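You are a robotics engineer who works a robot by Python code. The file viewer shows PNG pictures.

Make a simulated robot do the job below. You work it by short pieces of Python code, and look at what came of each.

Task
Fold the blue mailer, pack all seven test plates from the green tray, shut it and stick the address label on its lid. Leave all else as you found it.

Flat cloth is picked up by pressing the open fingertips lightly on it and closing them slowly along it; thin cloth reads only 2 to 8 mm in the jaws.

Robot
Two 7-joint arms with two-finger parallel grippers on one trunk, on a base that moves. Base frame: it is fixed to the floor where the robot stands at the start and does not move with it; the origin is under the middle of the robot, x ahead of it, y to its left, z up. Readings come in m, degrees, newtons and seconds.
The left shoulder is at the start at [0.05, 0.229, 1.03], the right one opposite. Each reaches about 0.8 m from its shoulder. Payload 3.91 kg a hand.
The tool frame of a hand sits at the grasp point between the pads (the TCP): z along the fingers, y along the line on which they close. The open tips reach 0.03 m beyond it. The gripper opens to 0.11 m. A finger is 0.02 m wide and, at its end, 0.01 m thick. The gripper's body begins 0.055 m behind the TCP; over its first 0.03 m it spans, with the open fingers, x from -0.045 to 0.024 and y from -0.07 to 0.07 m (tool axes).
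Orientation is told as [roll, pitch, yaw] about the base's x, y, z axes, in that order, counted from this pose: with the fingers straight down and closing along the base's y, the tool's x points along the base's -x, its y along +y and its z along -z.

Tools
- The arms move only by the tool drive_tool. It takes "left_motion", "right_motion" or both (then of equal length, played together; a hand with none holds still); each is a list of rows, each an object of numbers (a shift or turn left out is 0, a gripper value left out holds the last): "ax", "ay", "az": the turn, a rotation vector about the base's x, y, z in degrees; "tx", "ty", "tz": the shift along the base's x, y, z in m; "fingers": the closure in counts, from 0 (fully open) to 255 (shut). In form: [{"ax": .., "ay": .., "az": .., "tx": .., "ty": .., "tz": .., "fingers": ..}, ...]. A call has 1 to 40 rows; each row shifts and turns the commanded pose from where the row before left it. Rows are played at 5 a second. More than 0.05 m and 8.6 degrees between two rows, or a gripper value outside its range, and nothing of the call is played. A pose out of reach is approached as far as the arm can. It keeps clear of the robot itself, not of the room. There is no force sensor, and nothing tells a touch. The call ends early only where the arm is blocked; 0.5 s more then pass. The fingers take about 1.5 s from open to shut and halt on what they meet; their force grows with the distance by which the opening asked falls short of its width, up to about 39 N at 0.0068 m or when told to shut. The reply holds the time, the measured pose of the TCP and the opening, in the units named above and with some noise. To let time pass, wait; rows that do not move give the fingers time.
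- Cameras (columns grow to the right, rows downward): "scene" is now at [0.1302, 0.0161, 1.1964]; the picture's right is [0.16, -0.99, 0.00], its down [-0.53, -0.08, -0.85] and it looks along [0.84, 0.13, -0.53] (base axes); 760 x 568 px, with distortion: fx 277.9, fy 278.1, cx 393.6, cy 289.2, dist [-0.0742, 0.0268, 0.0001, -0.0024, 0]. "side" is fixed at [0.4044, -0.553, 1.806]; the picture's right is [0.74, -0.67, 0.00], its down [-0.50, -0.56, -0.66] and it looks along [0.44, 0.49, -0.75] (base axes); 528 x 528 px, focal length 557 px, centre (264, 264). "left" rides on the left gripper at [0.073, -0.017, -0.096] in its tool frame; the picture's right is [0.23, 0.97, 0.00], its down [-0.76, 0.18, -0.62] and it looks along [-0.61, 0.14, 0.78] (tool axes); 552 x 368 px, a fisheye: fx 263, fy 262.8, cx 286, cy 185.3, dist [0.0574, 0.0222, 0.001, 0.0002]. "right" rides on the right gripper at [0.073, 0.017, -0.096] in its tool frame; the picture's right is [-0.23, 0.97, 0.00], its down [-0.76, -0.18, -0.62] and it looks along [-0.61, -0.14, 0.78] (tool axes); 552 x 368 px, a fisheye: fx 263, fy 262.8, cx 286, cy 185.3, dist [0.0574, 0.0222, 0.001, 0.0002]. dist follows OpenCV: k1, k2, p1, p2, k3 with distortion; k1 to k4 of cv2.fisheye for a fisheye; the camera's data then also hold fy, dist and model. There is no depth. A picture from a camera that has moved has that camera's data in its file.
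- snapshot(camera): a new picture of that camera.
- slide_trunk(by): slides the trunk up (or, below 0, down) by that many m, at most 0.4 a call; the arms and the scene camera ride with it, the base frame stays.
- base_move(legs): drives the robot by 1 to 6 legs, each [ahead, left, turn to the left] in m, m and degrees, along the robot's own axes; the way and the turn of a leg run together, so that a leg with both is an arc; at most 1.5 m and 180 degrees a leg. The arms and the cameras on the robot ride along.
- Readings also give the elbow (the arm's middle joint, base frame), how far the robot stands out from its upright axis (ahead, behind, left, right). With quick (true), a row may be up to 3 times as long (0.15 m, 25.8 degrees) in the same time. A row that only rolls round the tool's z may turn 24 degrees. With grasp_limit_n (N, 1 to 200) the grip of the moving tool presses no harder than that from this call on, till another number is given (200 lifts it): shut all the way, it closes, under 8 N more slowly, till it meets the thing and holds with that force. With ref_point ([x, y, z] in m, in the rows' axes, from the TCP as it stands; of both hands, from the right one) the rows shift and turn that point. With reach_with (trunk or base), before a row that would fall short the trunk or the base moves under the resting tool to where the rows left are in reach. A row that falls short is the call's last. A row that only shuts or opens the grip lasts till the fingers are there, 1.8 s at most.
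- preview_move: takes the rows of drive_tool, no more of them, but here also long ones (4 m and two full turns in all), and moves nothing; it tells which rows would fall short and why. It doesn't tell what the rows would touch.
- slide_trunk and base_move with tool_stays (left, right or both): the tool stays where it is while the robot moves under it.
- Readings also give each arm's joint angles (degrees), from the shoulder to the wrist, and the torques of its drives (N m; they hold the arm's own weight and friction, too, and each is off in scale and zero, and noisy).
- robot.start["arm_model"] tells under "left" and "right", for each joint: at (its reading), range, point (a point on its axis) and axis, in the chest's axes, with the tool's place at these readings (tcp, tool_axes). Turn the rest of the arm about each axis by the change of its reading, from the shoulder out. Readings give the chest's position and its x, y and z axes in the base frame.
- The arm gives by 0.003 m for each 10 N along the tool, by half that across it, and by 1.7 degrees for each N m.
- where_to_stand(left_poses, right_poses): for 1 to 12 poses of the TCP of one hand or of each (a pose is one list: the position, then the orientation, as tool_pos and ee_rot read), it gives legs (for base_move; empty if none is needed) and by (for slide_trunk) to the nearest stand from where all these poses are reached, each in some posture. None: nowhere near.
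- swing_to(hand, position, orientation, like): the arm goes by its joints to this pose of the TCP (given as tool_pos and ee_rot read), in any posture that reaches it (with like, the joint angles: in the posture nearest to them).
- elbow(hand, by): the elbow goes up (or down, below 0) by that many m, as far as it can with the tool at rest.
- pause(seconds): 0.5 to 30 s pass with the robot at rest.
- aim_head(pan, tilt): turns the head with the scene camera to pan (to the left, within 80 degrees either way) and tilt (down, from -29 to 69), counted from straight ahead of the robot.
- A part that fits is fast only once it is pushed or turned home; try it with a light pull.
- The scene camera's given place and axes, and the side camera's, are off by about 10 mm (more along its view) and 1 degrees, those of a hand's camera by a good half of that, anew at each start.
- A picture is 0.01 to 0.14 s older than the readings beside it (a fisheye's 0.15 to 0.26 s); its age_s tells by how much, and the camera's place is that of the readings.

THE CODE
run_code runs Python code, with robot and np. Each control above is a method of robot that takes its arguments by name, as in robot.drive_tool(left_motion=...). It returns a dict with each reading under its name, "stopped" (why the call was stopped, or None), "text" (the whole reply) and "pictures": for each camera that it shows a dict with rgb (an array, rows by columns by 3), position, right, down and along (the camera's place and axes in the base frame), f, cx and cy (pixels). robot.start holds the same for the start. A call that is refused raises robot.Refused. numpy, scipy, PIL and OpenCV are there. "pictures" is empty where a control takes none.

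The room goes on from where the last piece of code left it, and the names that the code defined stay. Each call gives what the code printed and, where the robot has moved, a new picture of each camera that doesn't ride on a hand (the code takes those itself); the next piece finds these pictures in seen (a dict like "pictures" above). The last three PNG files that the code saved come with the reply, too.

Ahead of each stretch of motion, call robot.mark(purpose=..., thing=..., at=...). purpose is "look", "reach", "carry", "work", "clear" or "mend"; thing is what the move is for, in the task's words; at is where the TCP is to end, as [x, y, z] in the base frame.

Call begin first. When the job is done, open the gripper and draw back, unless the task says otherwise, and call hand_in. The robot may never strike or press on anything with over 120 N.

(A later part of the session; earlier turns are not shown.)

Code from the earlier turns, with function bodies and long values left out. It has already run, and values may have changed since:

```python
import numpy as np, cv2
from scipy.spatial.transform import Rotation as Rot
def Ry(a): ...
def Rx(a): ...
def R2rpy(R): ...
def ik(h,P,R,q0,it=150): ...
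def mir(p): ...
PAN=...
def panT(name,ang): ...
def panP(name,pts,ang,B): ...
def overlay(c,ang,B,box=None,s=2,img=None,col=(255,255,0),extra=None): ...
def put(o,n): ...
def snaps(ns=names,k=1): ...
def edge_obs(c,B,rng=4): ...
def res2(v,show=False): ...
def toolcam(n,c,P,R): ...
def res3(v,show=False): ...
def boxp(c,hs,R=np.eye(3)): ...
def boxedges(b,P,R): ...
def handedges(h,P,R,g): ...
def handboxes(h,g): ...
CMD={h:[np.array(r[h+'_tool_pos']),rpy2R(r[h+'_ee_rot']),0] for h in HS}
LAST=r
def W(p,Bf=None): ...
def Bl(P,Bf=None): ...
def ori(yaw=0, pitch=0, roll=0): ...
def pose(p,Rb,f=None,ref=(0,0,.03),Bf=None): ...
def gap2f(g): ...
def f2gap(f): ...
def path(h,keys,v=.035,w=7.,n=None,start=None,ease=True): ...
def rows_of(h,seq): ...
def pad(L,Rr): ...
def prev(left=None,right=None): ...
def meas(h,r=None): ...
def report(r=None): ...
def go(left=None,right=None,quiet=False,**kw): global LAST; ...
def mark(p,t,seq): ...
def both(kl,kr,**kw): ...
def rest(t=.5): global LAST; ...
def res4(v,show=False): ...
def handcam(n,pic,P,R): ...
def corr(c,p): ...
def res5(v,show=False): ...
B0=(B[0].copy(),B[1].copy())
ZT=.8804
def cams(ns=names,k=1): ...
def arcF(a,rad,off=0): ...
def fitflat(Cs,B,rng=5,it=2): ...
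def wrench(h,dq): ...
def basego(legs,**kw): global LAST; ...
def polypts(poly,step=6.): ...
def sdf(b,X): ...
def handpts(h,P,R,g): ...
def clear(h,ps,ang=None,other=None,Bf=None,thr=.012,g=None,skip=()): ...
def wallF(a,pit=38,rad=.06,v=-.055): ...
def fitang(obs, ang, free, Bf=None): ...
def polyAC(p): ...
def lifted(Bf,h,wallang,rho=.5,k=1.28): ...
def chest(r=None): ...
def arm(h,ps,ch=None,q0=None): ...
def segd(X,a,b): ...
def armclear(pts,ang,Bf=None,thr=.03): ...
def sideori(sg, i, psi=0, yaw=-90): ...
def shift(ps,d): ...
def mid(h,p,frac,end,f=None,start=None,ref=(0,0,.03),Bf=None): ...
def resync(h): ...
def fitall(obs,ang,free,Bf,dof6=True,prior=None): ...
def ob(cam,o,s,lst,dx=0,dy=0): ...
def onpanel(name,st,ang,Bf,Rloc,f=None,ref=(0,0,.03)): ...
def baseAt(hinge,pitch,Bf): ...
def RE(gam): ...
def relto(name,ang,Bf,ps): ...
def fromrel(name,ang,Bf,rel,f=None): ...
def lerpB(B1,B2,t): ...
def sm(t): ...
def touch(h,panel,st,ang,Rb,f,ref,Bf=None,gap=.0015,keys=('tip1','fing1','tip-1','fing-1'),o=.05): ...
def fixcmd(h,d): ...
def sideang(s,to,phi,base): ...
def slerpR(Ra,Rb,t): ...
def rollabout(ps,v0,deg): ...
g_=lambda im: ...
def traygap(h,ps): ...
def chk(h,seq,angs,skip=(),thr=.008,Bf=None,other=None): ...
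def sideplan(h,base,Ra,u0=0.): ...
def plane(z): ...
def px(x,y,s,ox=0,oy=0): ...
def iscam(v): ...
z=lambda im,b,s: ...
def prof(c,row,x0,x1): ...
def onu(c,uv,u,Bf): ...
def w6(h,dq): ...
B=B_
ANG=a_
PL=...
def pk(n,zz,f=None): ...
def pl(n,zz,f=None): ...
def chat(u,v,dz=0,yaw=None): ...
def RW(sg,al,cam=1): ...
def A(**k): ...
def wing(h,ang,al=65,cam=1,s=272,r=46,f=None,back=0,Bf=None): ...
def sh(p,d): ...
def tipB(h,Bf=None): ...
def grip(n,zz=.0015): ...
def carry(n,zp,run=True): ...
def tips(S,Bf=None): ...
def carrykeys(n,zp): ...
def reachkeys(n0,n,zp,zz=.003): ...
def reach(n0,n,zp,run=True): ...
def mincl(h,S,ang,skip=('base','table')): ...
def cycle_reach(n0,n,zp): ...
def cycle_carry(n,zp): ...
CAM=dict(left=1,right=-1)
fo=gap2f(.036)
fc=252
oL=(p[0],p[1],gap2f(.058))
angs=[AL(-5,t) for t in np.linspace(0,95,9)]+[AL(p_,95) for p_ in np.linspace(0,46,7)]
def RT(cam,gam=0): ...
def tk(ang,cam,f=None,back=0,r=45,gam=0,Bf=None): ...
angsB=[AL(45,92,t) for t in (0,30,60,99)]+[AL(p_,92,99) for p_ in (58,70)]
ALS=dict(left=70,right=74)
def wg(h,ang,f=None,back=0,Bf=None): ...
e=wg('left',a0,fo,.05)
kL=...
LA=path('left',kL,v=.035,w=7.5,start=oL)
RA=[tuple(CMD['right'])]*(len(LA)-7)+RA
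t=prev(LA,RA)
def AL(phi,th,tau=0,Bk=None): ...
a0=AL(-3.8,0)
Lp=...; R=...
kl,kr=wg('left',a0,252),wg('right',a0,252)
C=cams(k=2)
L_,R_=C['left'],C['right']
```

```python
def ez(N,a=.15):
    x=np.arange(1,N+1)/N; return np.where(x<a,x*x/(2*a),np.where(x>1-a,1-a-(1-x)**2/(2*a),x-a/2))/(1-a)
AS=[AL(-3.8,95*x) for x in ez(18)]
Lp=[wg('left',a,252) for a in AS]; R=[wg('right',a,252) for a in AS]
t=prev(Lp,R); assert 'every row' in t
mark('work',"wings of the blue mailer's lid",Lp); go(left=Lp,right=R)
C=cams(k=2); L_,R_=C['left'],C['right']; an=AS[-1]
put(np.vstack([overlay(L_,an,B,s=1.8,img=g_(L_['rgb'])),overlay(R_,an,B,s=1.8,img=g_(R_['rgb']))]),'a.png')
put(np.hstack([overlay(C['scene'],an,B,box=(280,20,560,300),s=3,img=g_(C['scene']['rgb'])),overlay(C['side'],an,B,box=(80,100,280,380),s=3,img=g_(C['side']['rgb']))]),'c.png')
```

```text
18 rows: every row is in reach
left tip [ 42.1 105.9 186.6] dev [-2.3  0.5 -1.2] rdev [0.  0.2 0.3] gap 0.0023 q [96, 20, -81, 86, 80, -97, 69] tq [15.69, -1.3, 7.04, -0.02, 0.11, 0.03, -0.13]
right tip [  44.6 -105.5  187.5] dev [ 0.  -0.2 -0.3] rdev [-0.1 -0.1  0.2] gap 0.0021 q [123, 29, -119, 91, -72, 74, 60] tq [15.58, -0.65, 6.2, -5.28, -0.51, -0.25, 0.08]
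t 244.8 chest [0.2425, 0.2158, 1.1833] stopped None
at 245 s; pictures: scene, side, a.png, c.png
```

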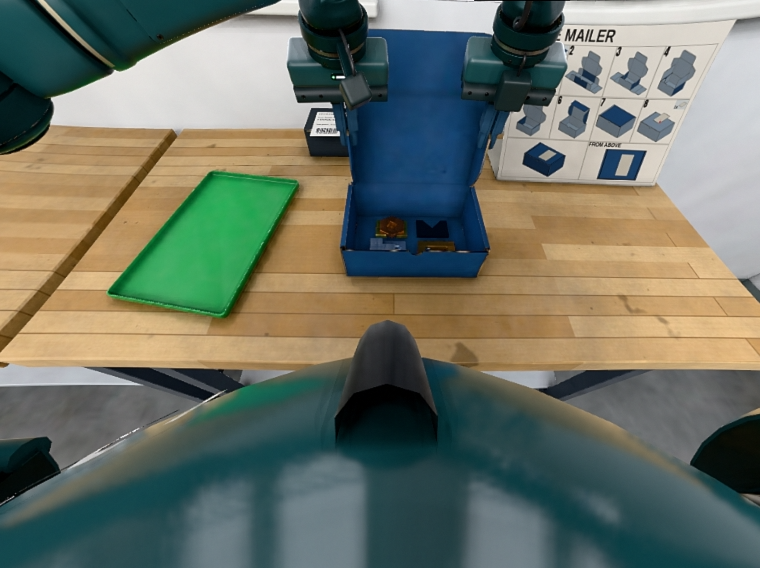

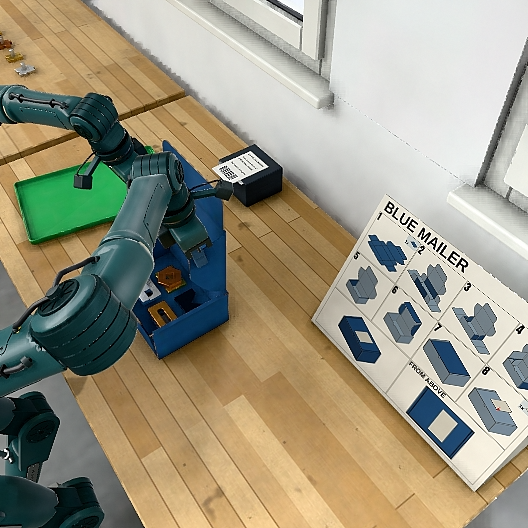

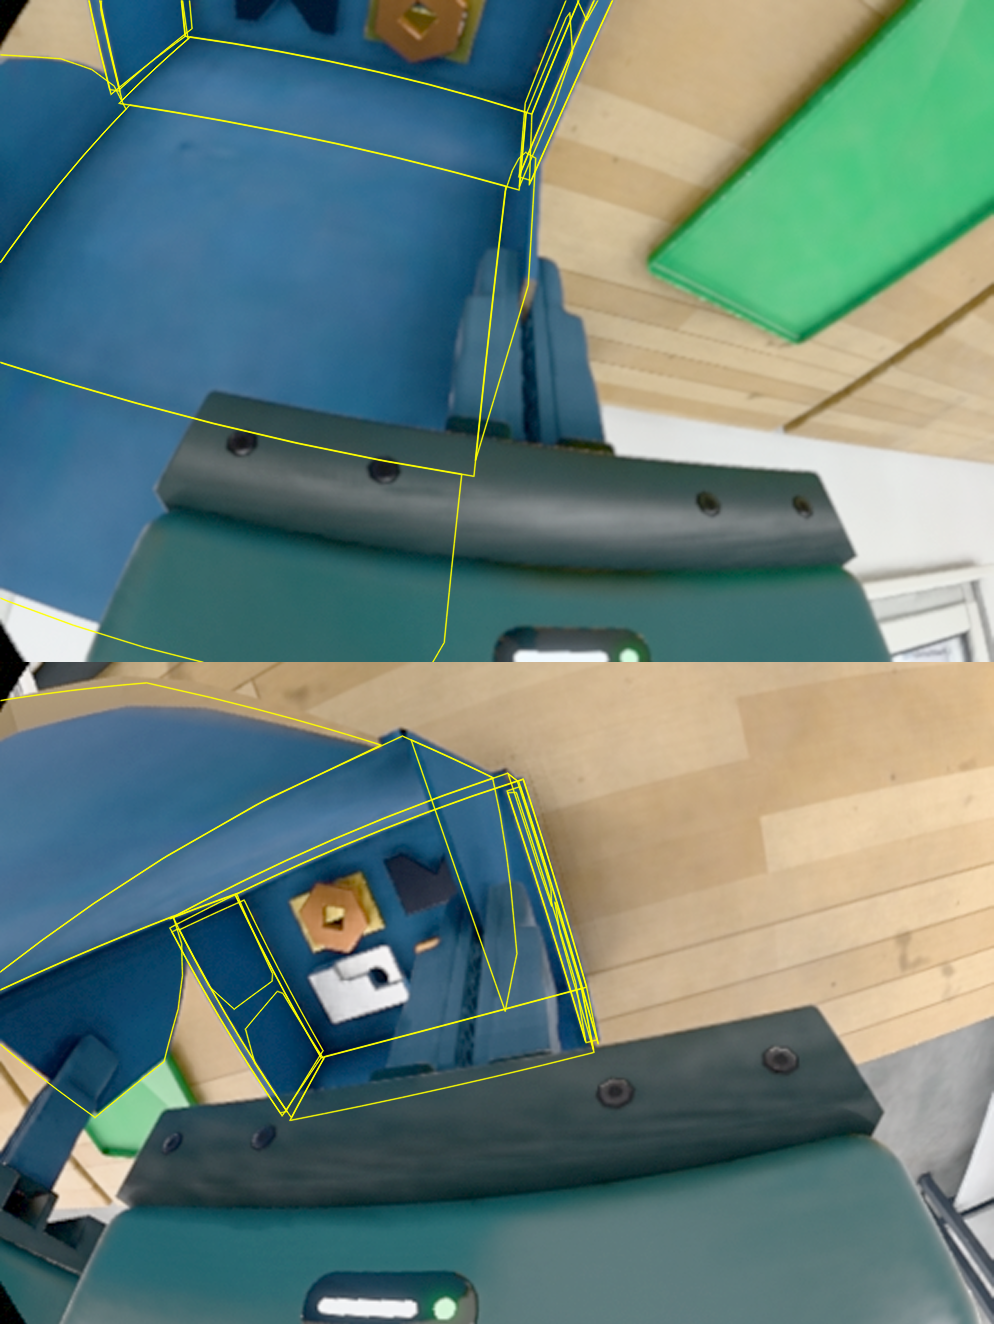

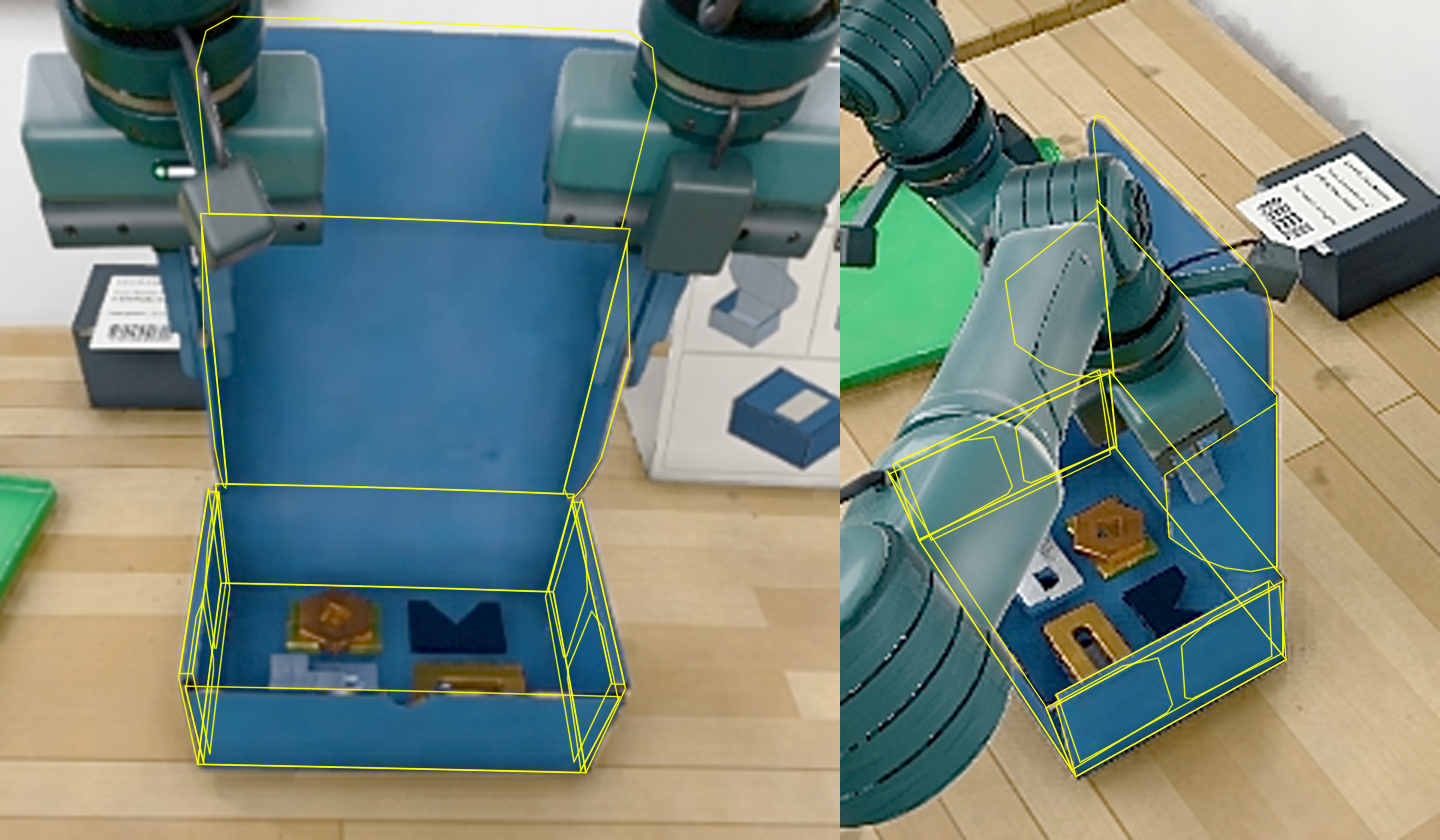

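```python
AS=[AL(-3.8+48.8*x,95) for x in ez(13)]
Lp=[wg('left',a,252) for a in AS]; R=[wg('right',a,252) for a in AS]
t=prev(Lp,R); assert 'every row' in t
mark('work',"lid of the blue mailer",Lp); go(left=Lp,right=R)
C=cams(k=2); L_,R_=C['left'],C['right']; an=AS[-1]
put(np.vstack([overlay(L_,an,B,s=1.8,img=g_(L_['rgb'])),overlay(R_,an,B,s=1.8,img=g_(R_['rgb']))]),'a.png')
put(np.hstack([overlay(C['scene'],an,B,box=(280,20,560,300),s=3,img=g_(C['scene']['rgb'])),overlay(C['side'],an,B,box=(60,100,260,380),s=3,img=g_(C['side']['rgb']))]),'c.png')
```

```text
13 rows: every row is in reach
left tip [-25.7 104.6 120.1] dev [-2.3 -1.1 -0.3] rdev [0.2 0.4 0.5] gap 0.0023 q [87, 25, -107, 130, 15, -101, 113] tq [10.15, -0.79, 3.91, 1.26, -0.28, 0.27, 0.01]
right tip [ -24.  -105.7  120.7] dev [-0.7 -0.6 -0.1] rdev [ 0.2 -0.5  0.3] gap 0.0019 q [112, 34, -132, 139, -160, 85, 128] tq [12.8, -1.62, 6.19, -1.09, -1.37, 0.64, -0.07]
t 247.8 chest [0.2397, 0.2167, 1.1886] stopped None
at 248 s; pictures: scene, side, a.png, c.png
```

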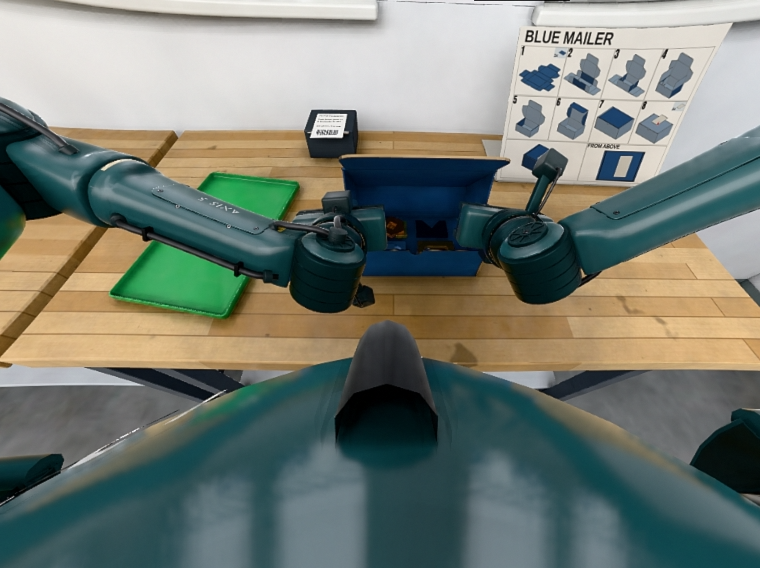

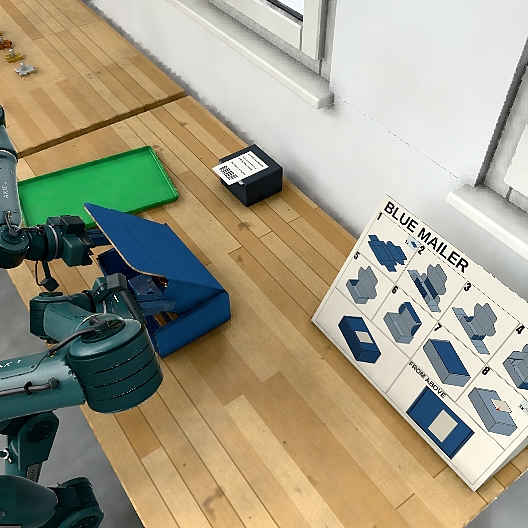

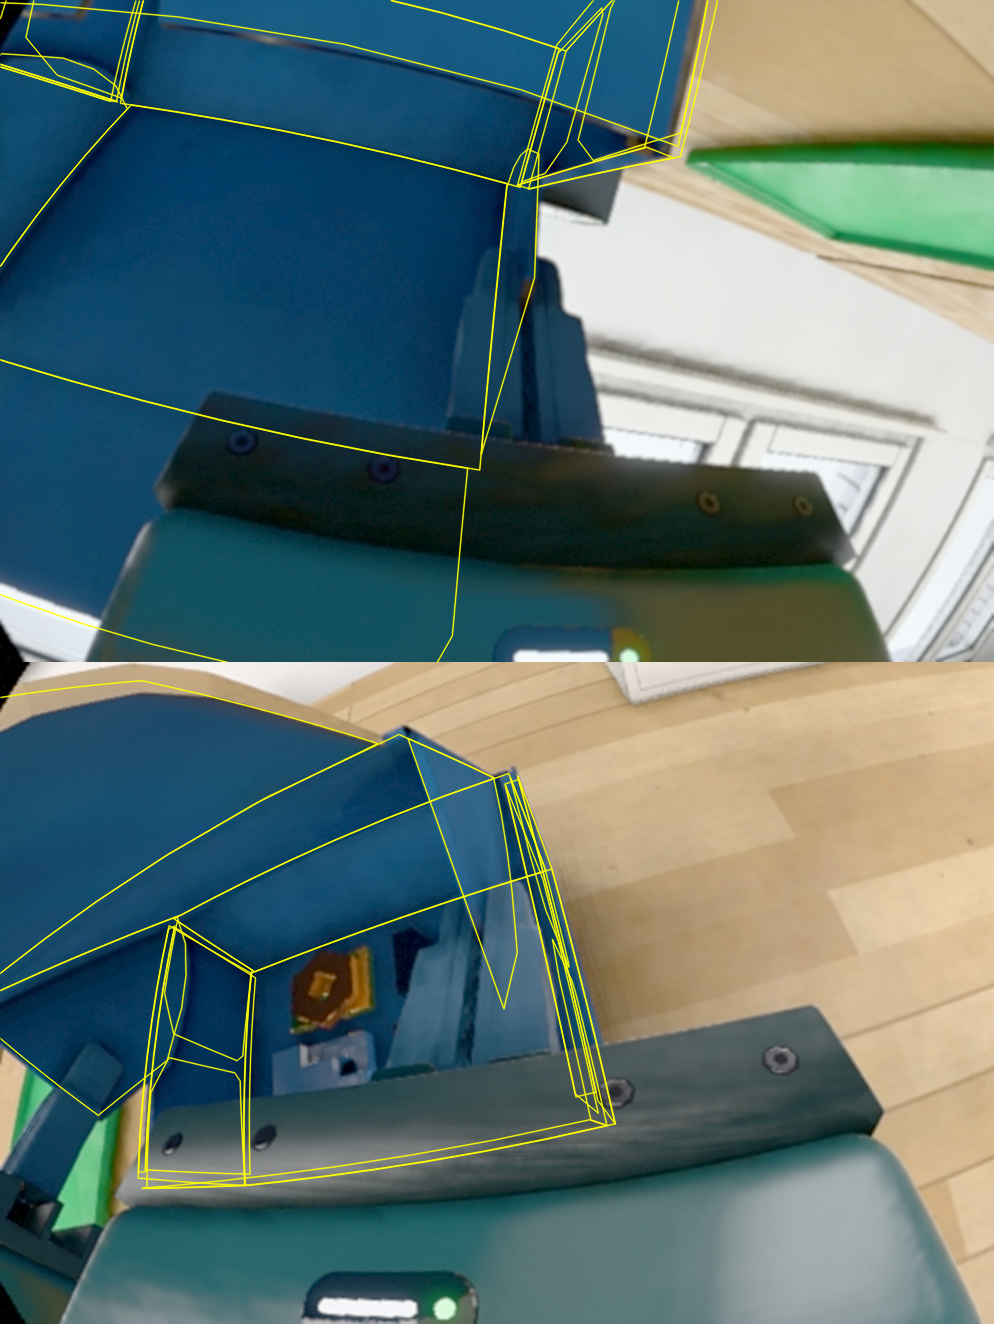

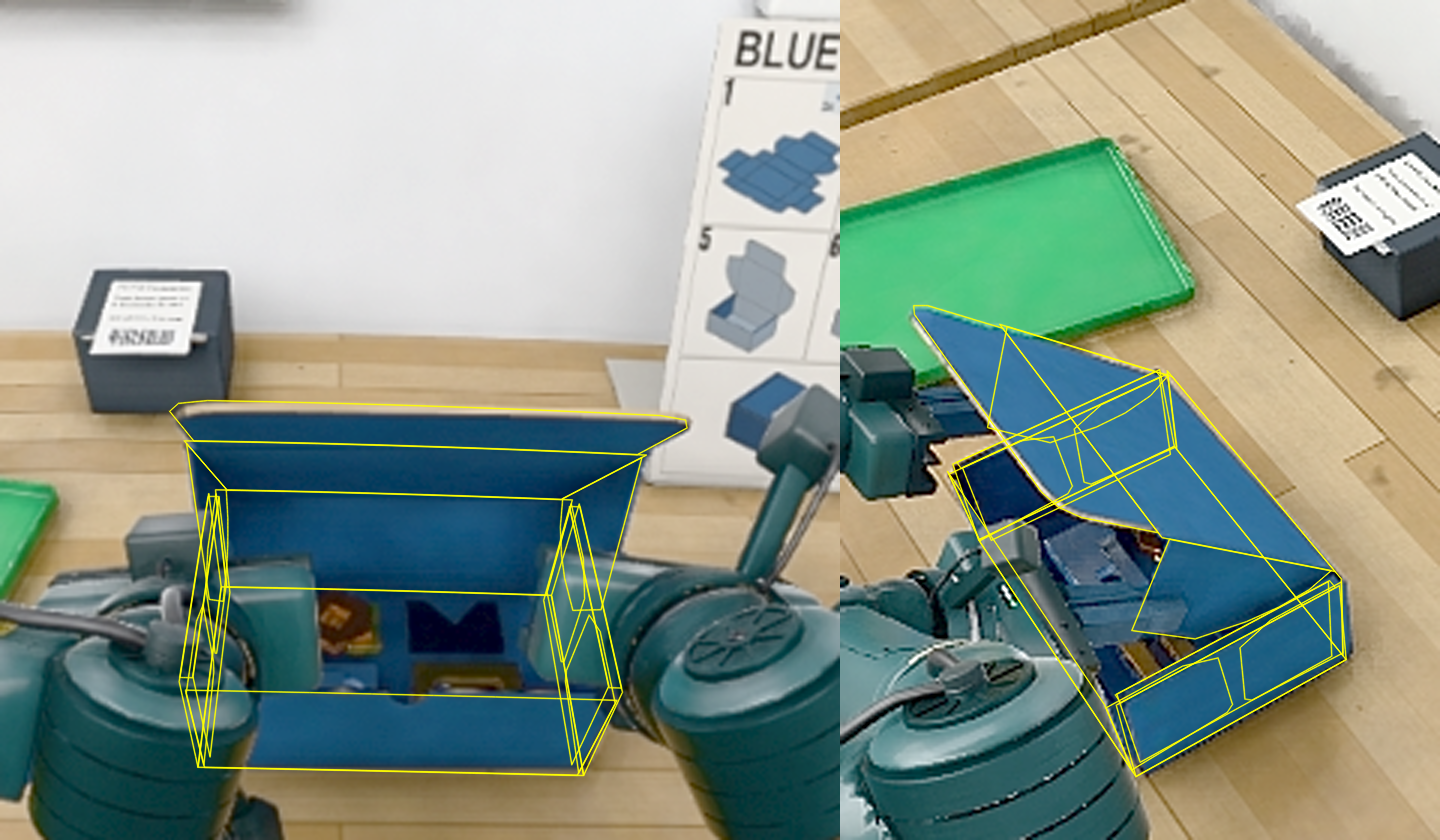

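```python
C=cams(k=5); L_,R_=C['left'],C['right']
g2=lambda im:(255*(im/255.)**.45).astype(np.uint8)
z2=lambda im,b,s:cv2.resize(g2(im)[b[1]:b[3],b[0]:b[2]],None,fx=s,fy=s,interpolation=cv2.INTER_CUBIC)
put(z2(C['side']['rgb'],(80,190,245,370),6),'a.png')
put(np.hstack([z2(R_['rgb'],(0,110,160,300),4),z2(R_['rgb'],(200,20,360,210),4)]),'b.png')
put(np.hstack([z2(L_['rgb'],(0,0,160,160),4),z2(L_['rgb'],(250,0,410,160),4)]),'c.png')
```

```text
at 248 s; pictures: a.png, b.png, c.png
```

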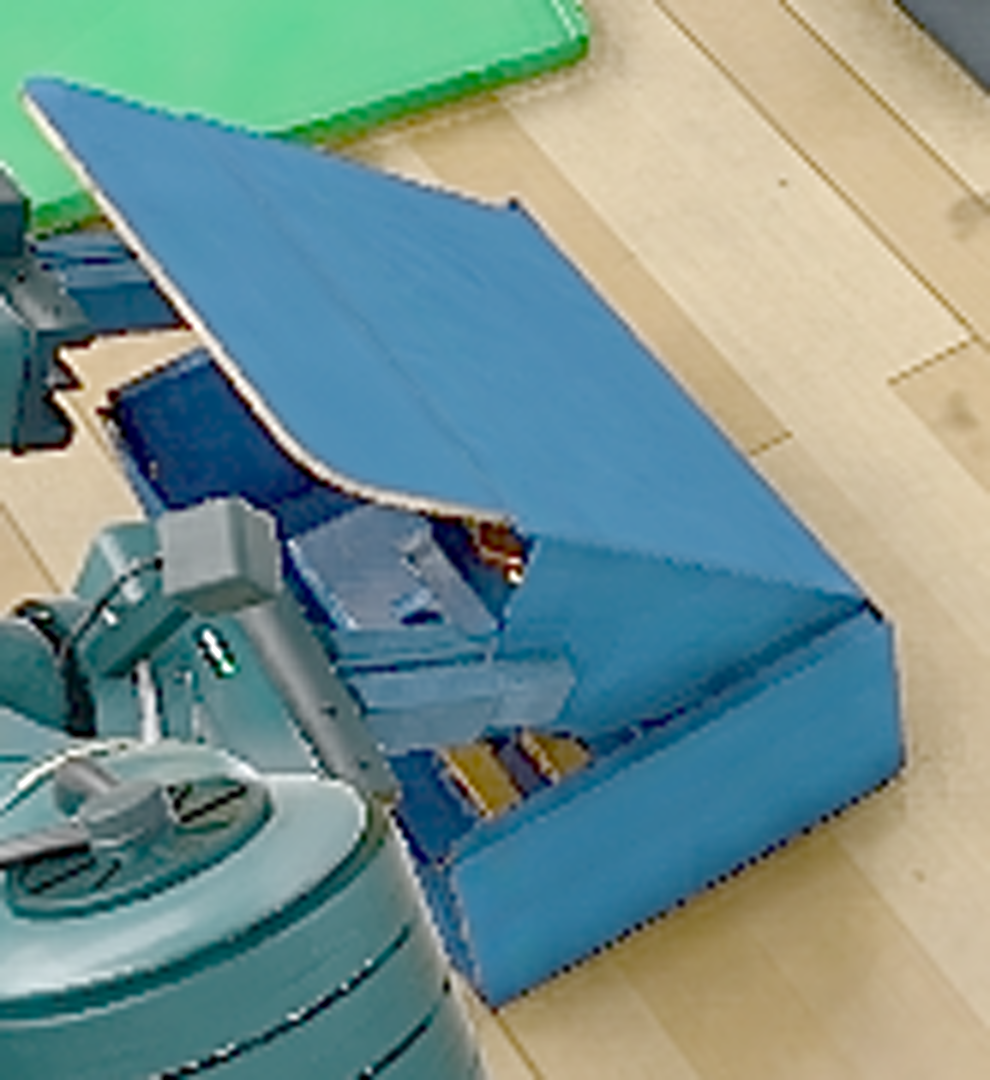

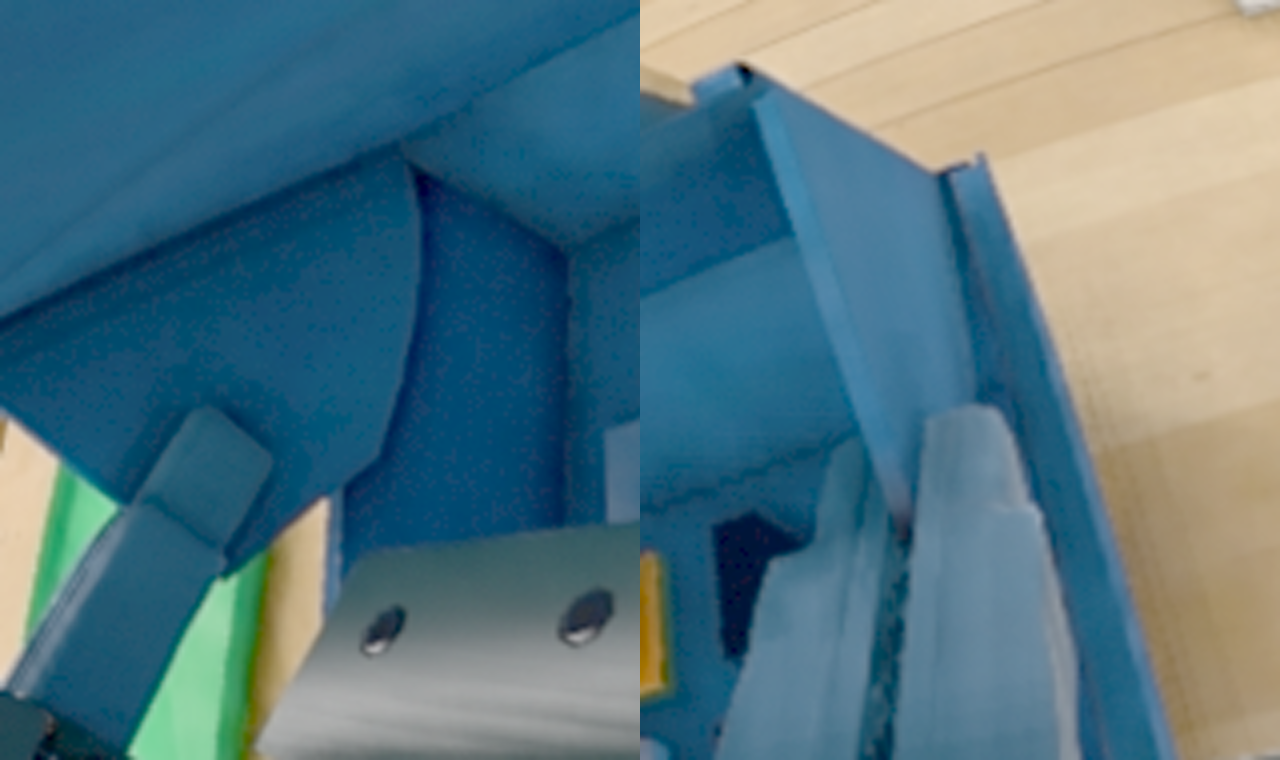

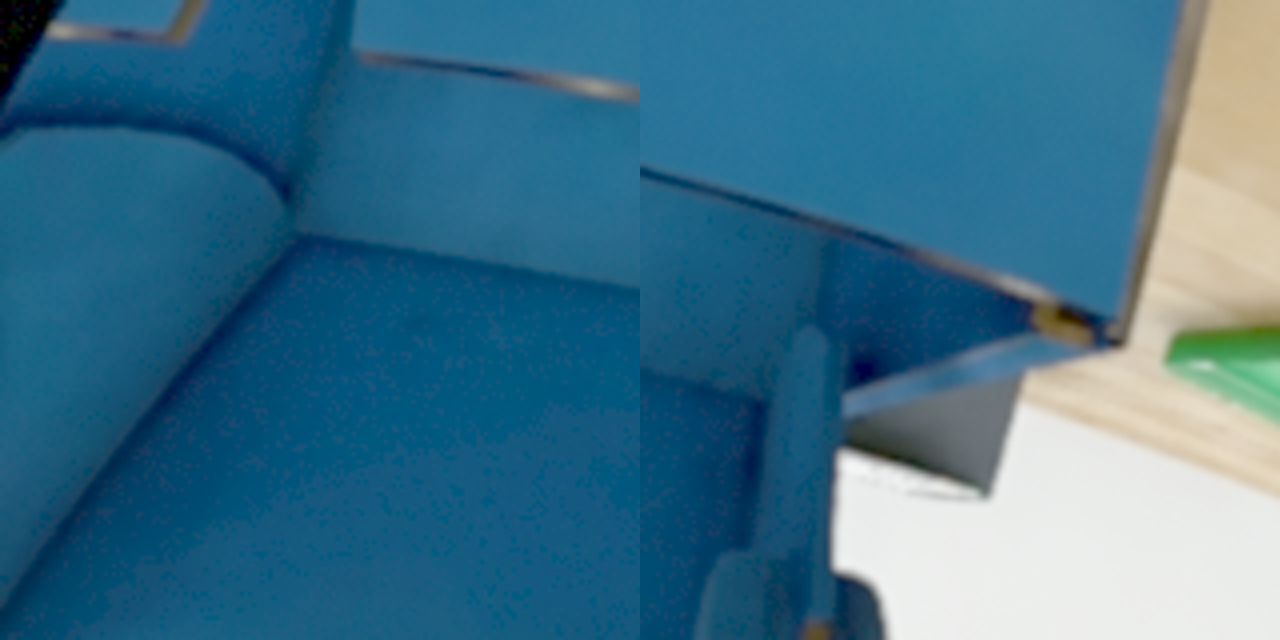

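```python
obs=ob('side',(80,190),6,[((497,1006),'oR',(-80,-121)),((902,770),'oR',(80,-121)),((888,622),'oR',(80,-202)),((455,865),'oR',(-80,-202)),((868,600),'B',(161,-117)),((515,205),'B',(161,117)),((105,408),'F',(-161,117)),((515,522),'lid',(316,-109.5))])
obs+=ob('left',(250,0),4,[((1105,325),'F',(-161,117)),((1118,340),'oL',(-80,202))],dx=640)+ob('right',(200,20),4,[((980,162),'oR',(80,-202)),((745,75),'lid',(316,-109.5))],dx=640)
a_,B_=fitall(obs,an,['F','B','lid'],B,dof6=False)
a6,B6=fitall(obs,an,['F','B','lid'],B,dof6=True)
put(np.hstack([overlay(C['scene'],a_,B_,box=(320,140,520,300),s=4,img=g_(C['scene']['rgb'])),overlay(C['side'],a_,B_,box=(80,200,245,360),s=4,img=g_(C['side']['rgb']))]),'c.png')
```

```text
pose [ 3.7 -1.1  0.   0.   0.   1.2] {'F': 87.2, 'B': 93.0, 'lid': 41.6} res [0.6, 0.7, 1.0, 0.1, 3.1, 0.5, 0.7, 2.9, 1.6, 0.9, 1.6, 0.9]
pose [ 3.  -1.   0.3  0.1  0.1  1.4] {'F': 87.2, 'B': 93.1, 'lid': 41.6} res [0.8, 0.5, 0.8, 0.2, 3.2, 0.6, 0.7, 3.0, 0.5, 1.0, 1.3, 0.2]
at 248 s; pictures: c.png
```

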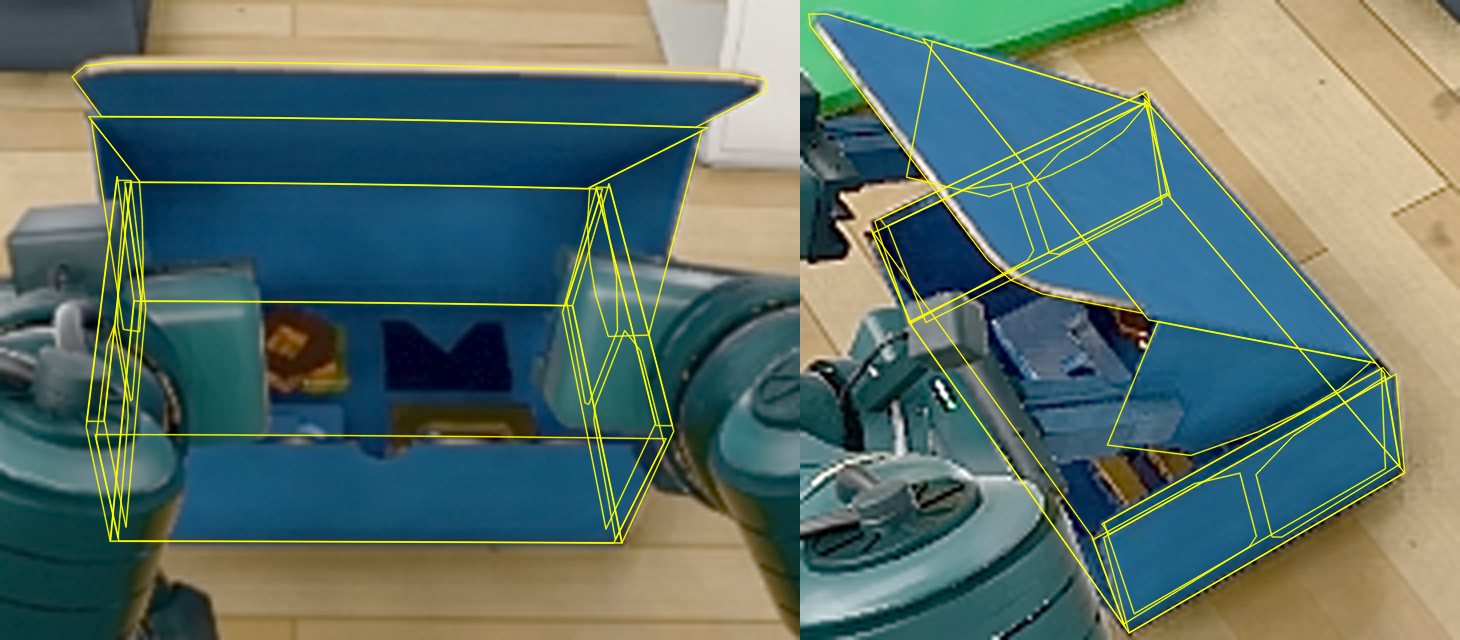

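```python
Bold=B; B=B_; ANG=dict(a_); ANG.update(wR=92,wL=95)
PAN['tuck']=PAN['tuck'][:3]+([(316,-105),(316,105),(372,105),(384.5,99),(389.5,87),(389.5,-87),(384.5,-99),(372,-105)],)
aT=dict(ANG)
p=CMD['right']; fo=gap2f(.016); o=(p[0],p[1],fo)
k1=(p[0]-p[1][:,2]*.04+B[1]@np.array([0,-.003,0]),p[1],fo)
e=tk(aT,-1,gap2f(.036),back=.04,r=44)
kR=[k1,mid('right',(-.082,-.135,.155),.18,e,gap2f(.03)),mid('right',(-.085,-.16,.195),.6,e,gap2f(.036)),e]
R=path('right',kR,v=.025,w=7,start=o); tips(R)
print([(i,[c for c in clear('right',s,aT,CMD['left'],thr=.012) if not(c[1]=='wR' and i<4)]) for i,s in enumerate(R)])
q=np.array(LAST['right_joint angles'],float)
for s in R: q,e_,pts=arm('right',s,None,q); print(q.round().astype(int).tolist(),round(e_,1),(Bl(pts[3],B0)*1000).round(),(Bl(pts[5],B0)*1000).round())
t=prev(None,R+[tk(aT,-1,252,r=44)]+[tk(dict(aT,tuck=x),-1,252,r=44) for x in (30,60,101)]+[tk(dict(aT,tuck=101,lid=64),-1,252,r=44)])
```

```text
[[-33, -104, 123], [-44, -104, 128], [-60, -104, 136], [-69, -107, 143], [-75, -116, 148], [-80, -128, 152], [-82, -136, 156], [-83, -141, 161], [-84, -147, 166], [-85, -151, 171], [-85, -155, 177], [-85, -159, 183], [-85, -160, 188], [-85, -161, 192], [-85, -159, 196], [-84, -157, 200], [-82, -154, 204], [-80, -150, 208], [-77, -145, 212], [-73, -139, 215], [-70, -133, 219], [-67, -128, 221], [-65, -124, 222], [-64, -123, 222]]
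[(0, []), (1, []), (2, []), (3, []), (4, []), (5, []), (6, []), (7, []), (8, []), (9, []), (10, []), (11, []), (12, []), (13, []), (14, []), (15, []), (16, []), (17, []), (18, []), (19, []), (20, []), (21, []), (22, []), (23, [])]
[112, 34, -132, 139, -159, 85, 128] 0.0 [-152. -312.  393.] [-181.  -61.  230.]
[112, 35, -131, 141, -158, 87, 129] 0.0 [-154. -313.  396.] [-192.  -62.  235.]
[110, 37, -127, 144, -157, 90, 126] 1.9 [-156. -321.  386.] [-205.  -61.  243.]
[108, 41, -121, 144, -153, 88, 122] 12.5 [-166. -339.  375.] [-200.  -64.  258.]
[113, 48, -121, 144, -146, 77, 119] 20.4 [-196. -369.  383.] [-188.  -87.  280.]
[116, 58, -121, 144, -139, 66, 112] 21.5 [-238. -404.  377.] [-179. -121.  297.]
[118, 67, -120, 144, -132, 59, 105] 15.6 [-275. -428.  364.] [-177. -149.  308.]
[120, 73, -120, 144, -125, 54, 99] 6.1 [-304. -442.  352.] [-178. -171.  315.]
[121, 78, -119, 143, -115, 50, 92] 0.0 [-326. -450.  341.] [-174. -191.  321.]
[122, 81, -118, 139, -103, 47, 83] 0.0 [-341. -454.  333.] [-162. -213.  328.]
[122, 83, -118, 135, -90, 45, 74] 0.0 [-351. -456.  328.] [-149. -234.  332.]
[122, 84, -117, 131, -78, 45, 66] 0.0 [-356. -457.  324.] [-136. -253.  333.]
[121, 85, -117, 128, -67, 45, 59] 0.0 [-358. -458.  323.] [-123. -270.  332.]
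[119, 85, -116, 124, -56, 46, 53] 0.0 [-356. -457.  322.] [-110. -285.  328.]
[117, 84, -116, 120, -47, 47, 47] 0.0 [-352. -457.  323.] [ -98. -297.  321.]
[115, 83, -116, 117, -38, 49, 43] 0.0 [-346. -456.  324.] [ -85. -306.  312.]
[113, 81, -116, 113, -29, 51, 38] 0.0 [-338. -454.  324.] [ -73. -313.  301.]
[110, 79, -115, 110, -21, 53, 35] 0.0 [-328. -452.  324.] [ -61. -318.  289.]
[107, 77, -115, 107, -13, 55, 32] 0.0 [-317. -449.  324.] [ -49. -321.  275.]
[103, 75, -114, 104, -6, 57, 29] 0.0 [-304. -445.  322.] [ -38. -320.  260.]
[100, 73, -114, 102, 1, 59, 28] 0.0 [-292. -441.  319.] [ -28. -317.  245.]
[98, 71, -113, 100, 5, 61, 26] 0.0 [-283. -437.  315.] [ -22. -313.  233.]
[96, 70, -113, 99, 8, 62, 26] 0.0 [-277. -434.  313.] [ -18. -310.  225.]
[96, 69, -113, 99, 9, 62, 26] 0.0 [-275. -434.  312.] [ -17. -308.  223.]
29 rows: right hand would fall short: row 3, 4, 5, 6, 7, 8, 9, 10, 11, 12, 13 (row 3: joint 4 at its end (1 is at the shoulder); short by 0.006 m and 0.0 degrees; another posture of the arm reaches the last pose; with reach_with the robot looks for a place from which the rows are in reach)
at 248 s; pictures: scene, side
```

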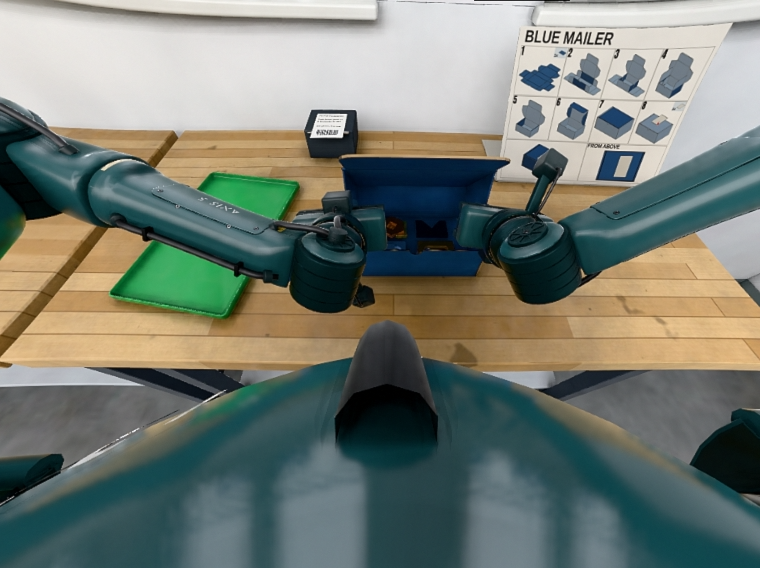

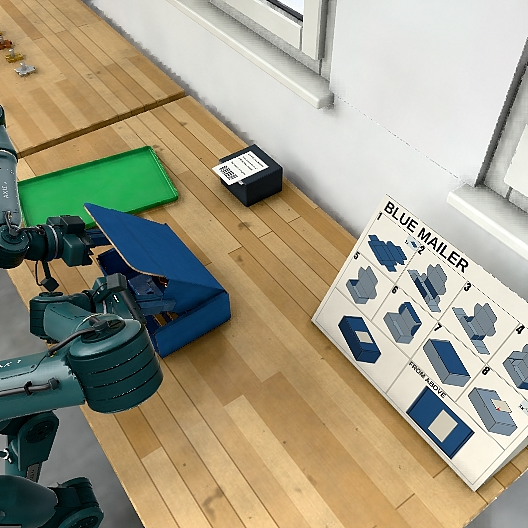

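```python
ch1=chest()
k1=(p[0]-p[1][:,2]*.034+B[1]@np.array([0,-.003,0]),p[1],fo)
kR=[k1,mid('right',(-.068,-.132,.145),.08,e,gap2f(.022)),mid('right',(-.06,-.165,.175),.45,e,gap2f(.032)),e]
R=path('right',kR,v=.025,w=7,start=o); tips(R)
print([(i,c) for i,s in enumerate(R) for c in clear('right',s,aT,CMD['left'],thr=.012) if not(c[1]=='wR' and i<2)])
rest_=[tk(aT,-1,252,r=44)]+[tk(dict(aT,tuck=x),-1,252,r=44) for x in (30,60,101)]+[tk(dict(aT,tuck=101,lid=64),-1,252,r=44)]
for dz in (.04,.06,.08):
    ch=(ch1[0]+[0,0,dz],ch1[1]); q=np.array(LAST['right_joint angles'],float); Q=[];E=[]
    for s in [o]+R+rest_: q,e_,pts=arm('right',s,ch,q); Q.append(q); E.append(e_)
    Q=np.array(Q); print(dz,'err',round(max(E),1),Q.min(0).round(),Q.max(0).round(),Q[0].round(),Q[-1].round())
    q,e_,pts=arm('left',CMD['left'],ch); print('  left',q.round(),round(e_,1))
```

```text
[[-33, -104, 123], [-44, -104, 128], [-57, -105, 136], [-65, -117, 142], [-68, -134, 146], [-68, -143, 150], [-67, -151, 155], [-65, -157, 159], [-63, -162, 163], [-61, -165, 168], [-60, -166, 172], [-60, -164, 176], [-60, -162, 180], [-61, -160, 185], [-61, -158, 189], [-61, -155, 194], [-62, -152, 199], [-62, -148, 204], [-63, -144, 208], [-63, -138, 213], [-63, -132, 217], [-64, -127, 220], [-64, -124, 222], [-64, -123, 222]]
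[(2, ('tip1', 'wR', 6)), (2, ('tip-1', 'wR', 10)), (3, ('tip-1', 'wR', 12))]
0.04 err 8.5 [  52.   28. -139.   89. -164.   37. -109.] [114.  81. -84. 144.   9.  89. 138.] [ 109.   28. -139.  135. -164.   84.  137.] [  52.   58.  -84.   89.   -4.   60. -109.]
  left [  83.   24. -112.  126.    8.  -98.  116.] 0.0
0.06 err 5.0 [  52.   20. -147.   85. -164.   32. -112.] [119.  80. -87. 144.  11.  87. 148.] [ 112.   20. -147.  133. -164.   82.  147.] [  52.   57.  -87.   85.   -2.   61. -112.]
  left [  81.   23. -114.  124.    6.  -97.  117.] 0.0
0.08 err 12.4 [  33.   18. -147.   82. -164.   35. -102.] [113.  81. -61. 142.  -3.  88. 149.] [ 108.   18. -147.  130. -164.   83.  148.] [  33.   51.  -61.   82.  -20.   65. -102.]
  left [  79.   23. -116.  122.    3.  -96.  119.] 0.0
at 248 s; pictures: none, as the robot has not moved
```

```python
tip0=Bl(p[0]+p[1][:,2]*.03); Rb0=B[1].T@p[1]
def mk(dp1,dp2,t1,t2,t3,fr=.5):
    k1=pose(t1,Ry(dp1)@Rb0,fo); R2=Ry(dp2)@Rb0; k2=pose(t2,R2,gap2f(.02))
    return [k1,k2,mid('right',t3,fr,e,gap2f(.032),start=k2),e]
for args in ((9,17,(-.056,-.105,.138),(-.066,-.135,.148),(-.055,-.165,.185)),(12,22,(-.056,-.105,.138),(-.064,-.135,.148),(-.055,-.165,.185))):
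    R=path('right',mk(*args),v=.025,w=7,start=o)
    print(len(R),[(i,c) for i,s in enumerate(R) for c in clear('right',s,aT,CMD['left'],thr=.012) if not(c[1]=='wR' and i<2)])
    q=np.array(LAST['right_joint angles'],float); Q=[];E=[]
    for s in [o]+R+rest_: q,e_,pts=arm('right',s,None,q); Q.append(q); E.append(e_)
    Q=np.array(Q); print('err',round(max(E),1),Q.min(0).round(),Q.max(0).round()); t=prev(None,R+rest_)
```

```text
24 [(2, ('tip1', 'wR', 6)), (2, ('tip-1', 'wR', 10)), (3, ('tip-1', 'wR', 9)), (5, ('rail', 'tuck', 12))]
err 0.0 [  60.   34. -132.   94. -159.   51. -106.] [130.  75. -88. 142.  10.  84. 128.]
29 rows: every row is in reach
24 [(2, ('tip1', 'wR', 4)), (2, ('tip-1', 'wR', 11)), (3, ('tip-1', 'wR', 7)), (4, ('tip-1', 'wR', 11)), (5, ('rail', 'tuck', 4)), (6, ('rail', 'tuck', 11))]
err 0.0 [  58.   34. -132.   94. -159.   54. -106.] [128.  73. -87. 141.   9.  84. 128.]
29 rows: every row is in reach
at 248 s; pictures: scene, side
```

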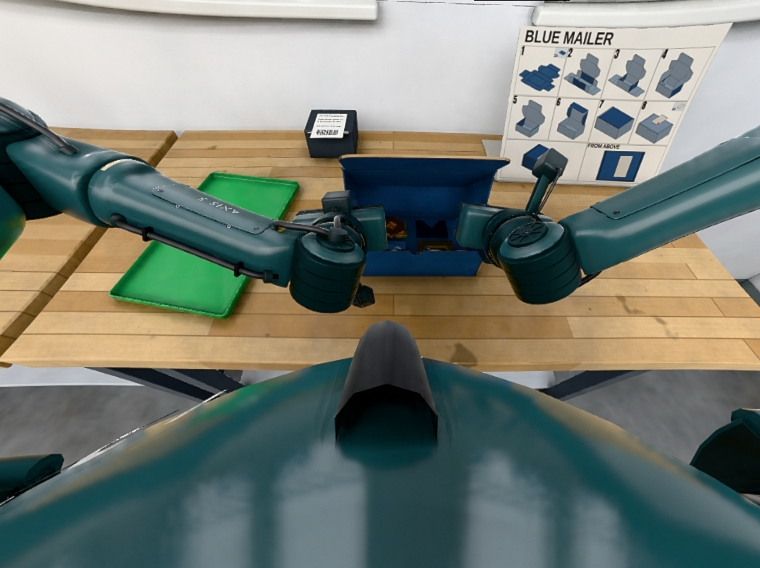

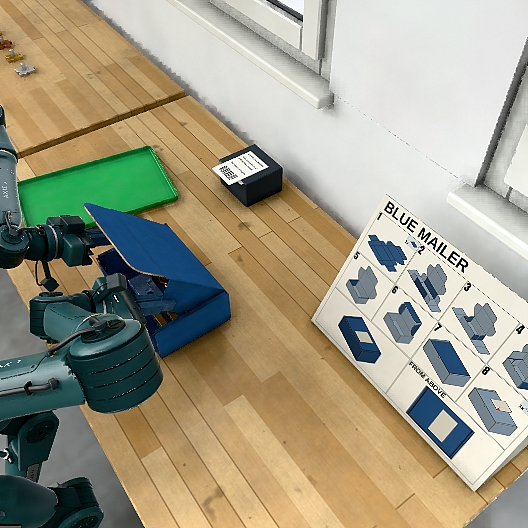

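```python
R=path('right',mk(10,18,(-.060,-.105,.139),(-.068,-.135,.147),(-.055,-.165,.185)),v=.025,w=7,start=o)
print(len(R),[(i,c) for i,s in enumerate(R) for c in clear('right',s,aT,CMD['left'],thr=.012) if not(c[1]=='wR' and i<2)])
t=prev(None,R); assert 'every row' in t
robot.mark(purpose='clear',thing="right wing of the blue mailer's lid",at=[float(x) for x in o[0].round(4)]); go(right=[o,o],quiet=True)
robot.mark(purpose='reach',thing="tuck flap of the blue mailer",at=[float(x) for x in rest_[0][0].round(4)]); go(right=R)
C=cams(k=3); L_,R_=C['left'],C['right']
put(np.vstack([overlay(L_,aT,B,s=1.8,img=g_(L_['rgb'])),overlay(R_,aT,B,s=1.8,img=g_(R_['rgb']))]),'a.png')
put(np.hstack([overlay(C['scene'],aT,B,box=(320,120,560,300),s=3.5,img=g_(C['scene']['rgb'])),overlay(C['side'],aT,B,box=(80,190,245,370),s=3.5,img=g_(C['side']['rgb']))]),'c.png')
```

```text
24 [(2, ('tip1', 'wR', 6)), (2, ('tip-1', 'wR', 11)), (3, ('tip-1', 'wR', 10))]
24 rows: every row is in reach
left tip [-28.1 106.2 119.4] dev [-3.3 -1.  -1.1] rdev [0.4 0.1 0.3] gap 0.0023 q [87, 25, -108, 130, 15, -101, 113] tq [10.74, 0.02, 4.78, 0.49, -0.45, -0.07, 0.11]
right tip [ -64.6 -124.3  224. ] dev [-0.6 -1.3  1.6] rdev [-0.1 -0.2 -0.1] gap 0.0355 q [95, 70, -111, 100, 8, 62, 27] tq [10.1, -0.8, 6.55, -0.77, 0.76, 0.24, -0.05]
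t 254.0 chest [0.2415, 0.2152, 1.1842] stopped None
at 254 s; pictures: scene, side, a.png, c.png
```

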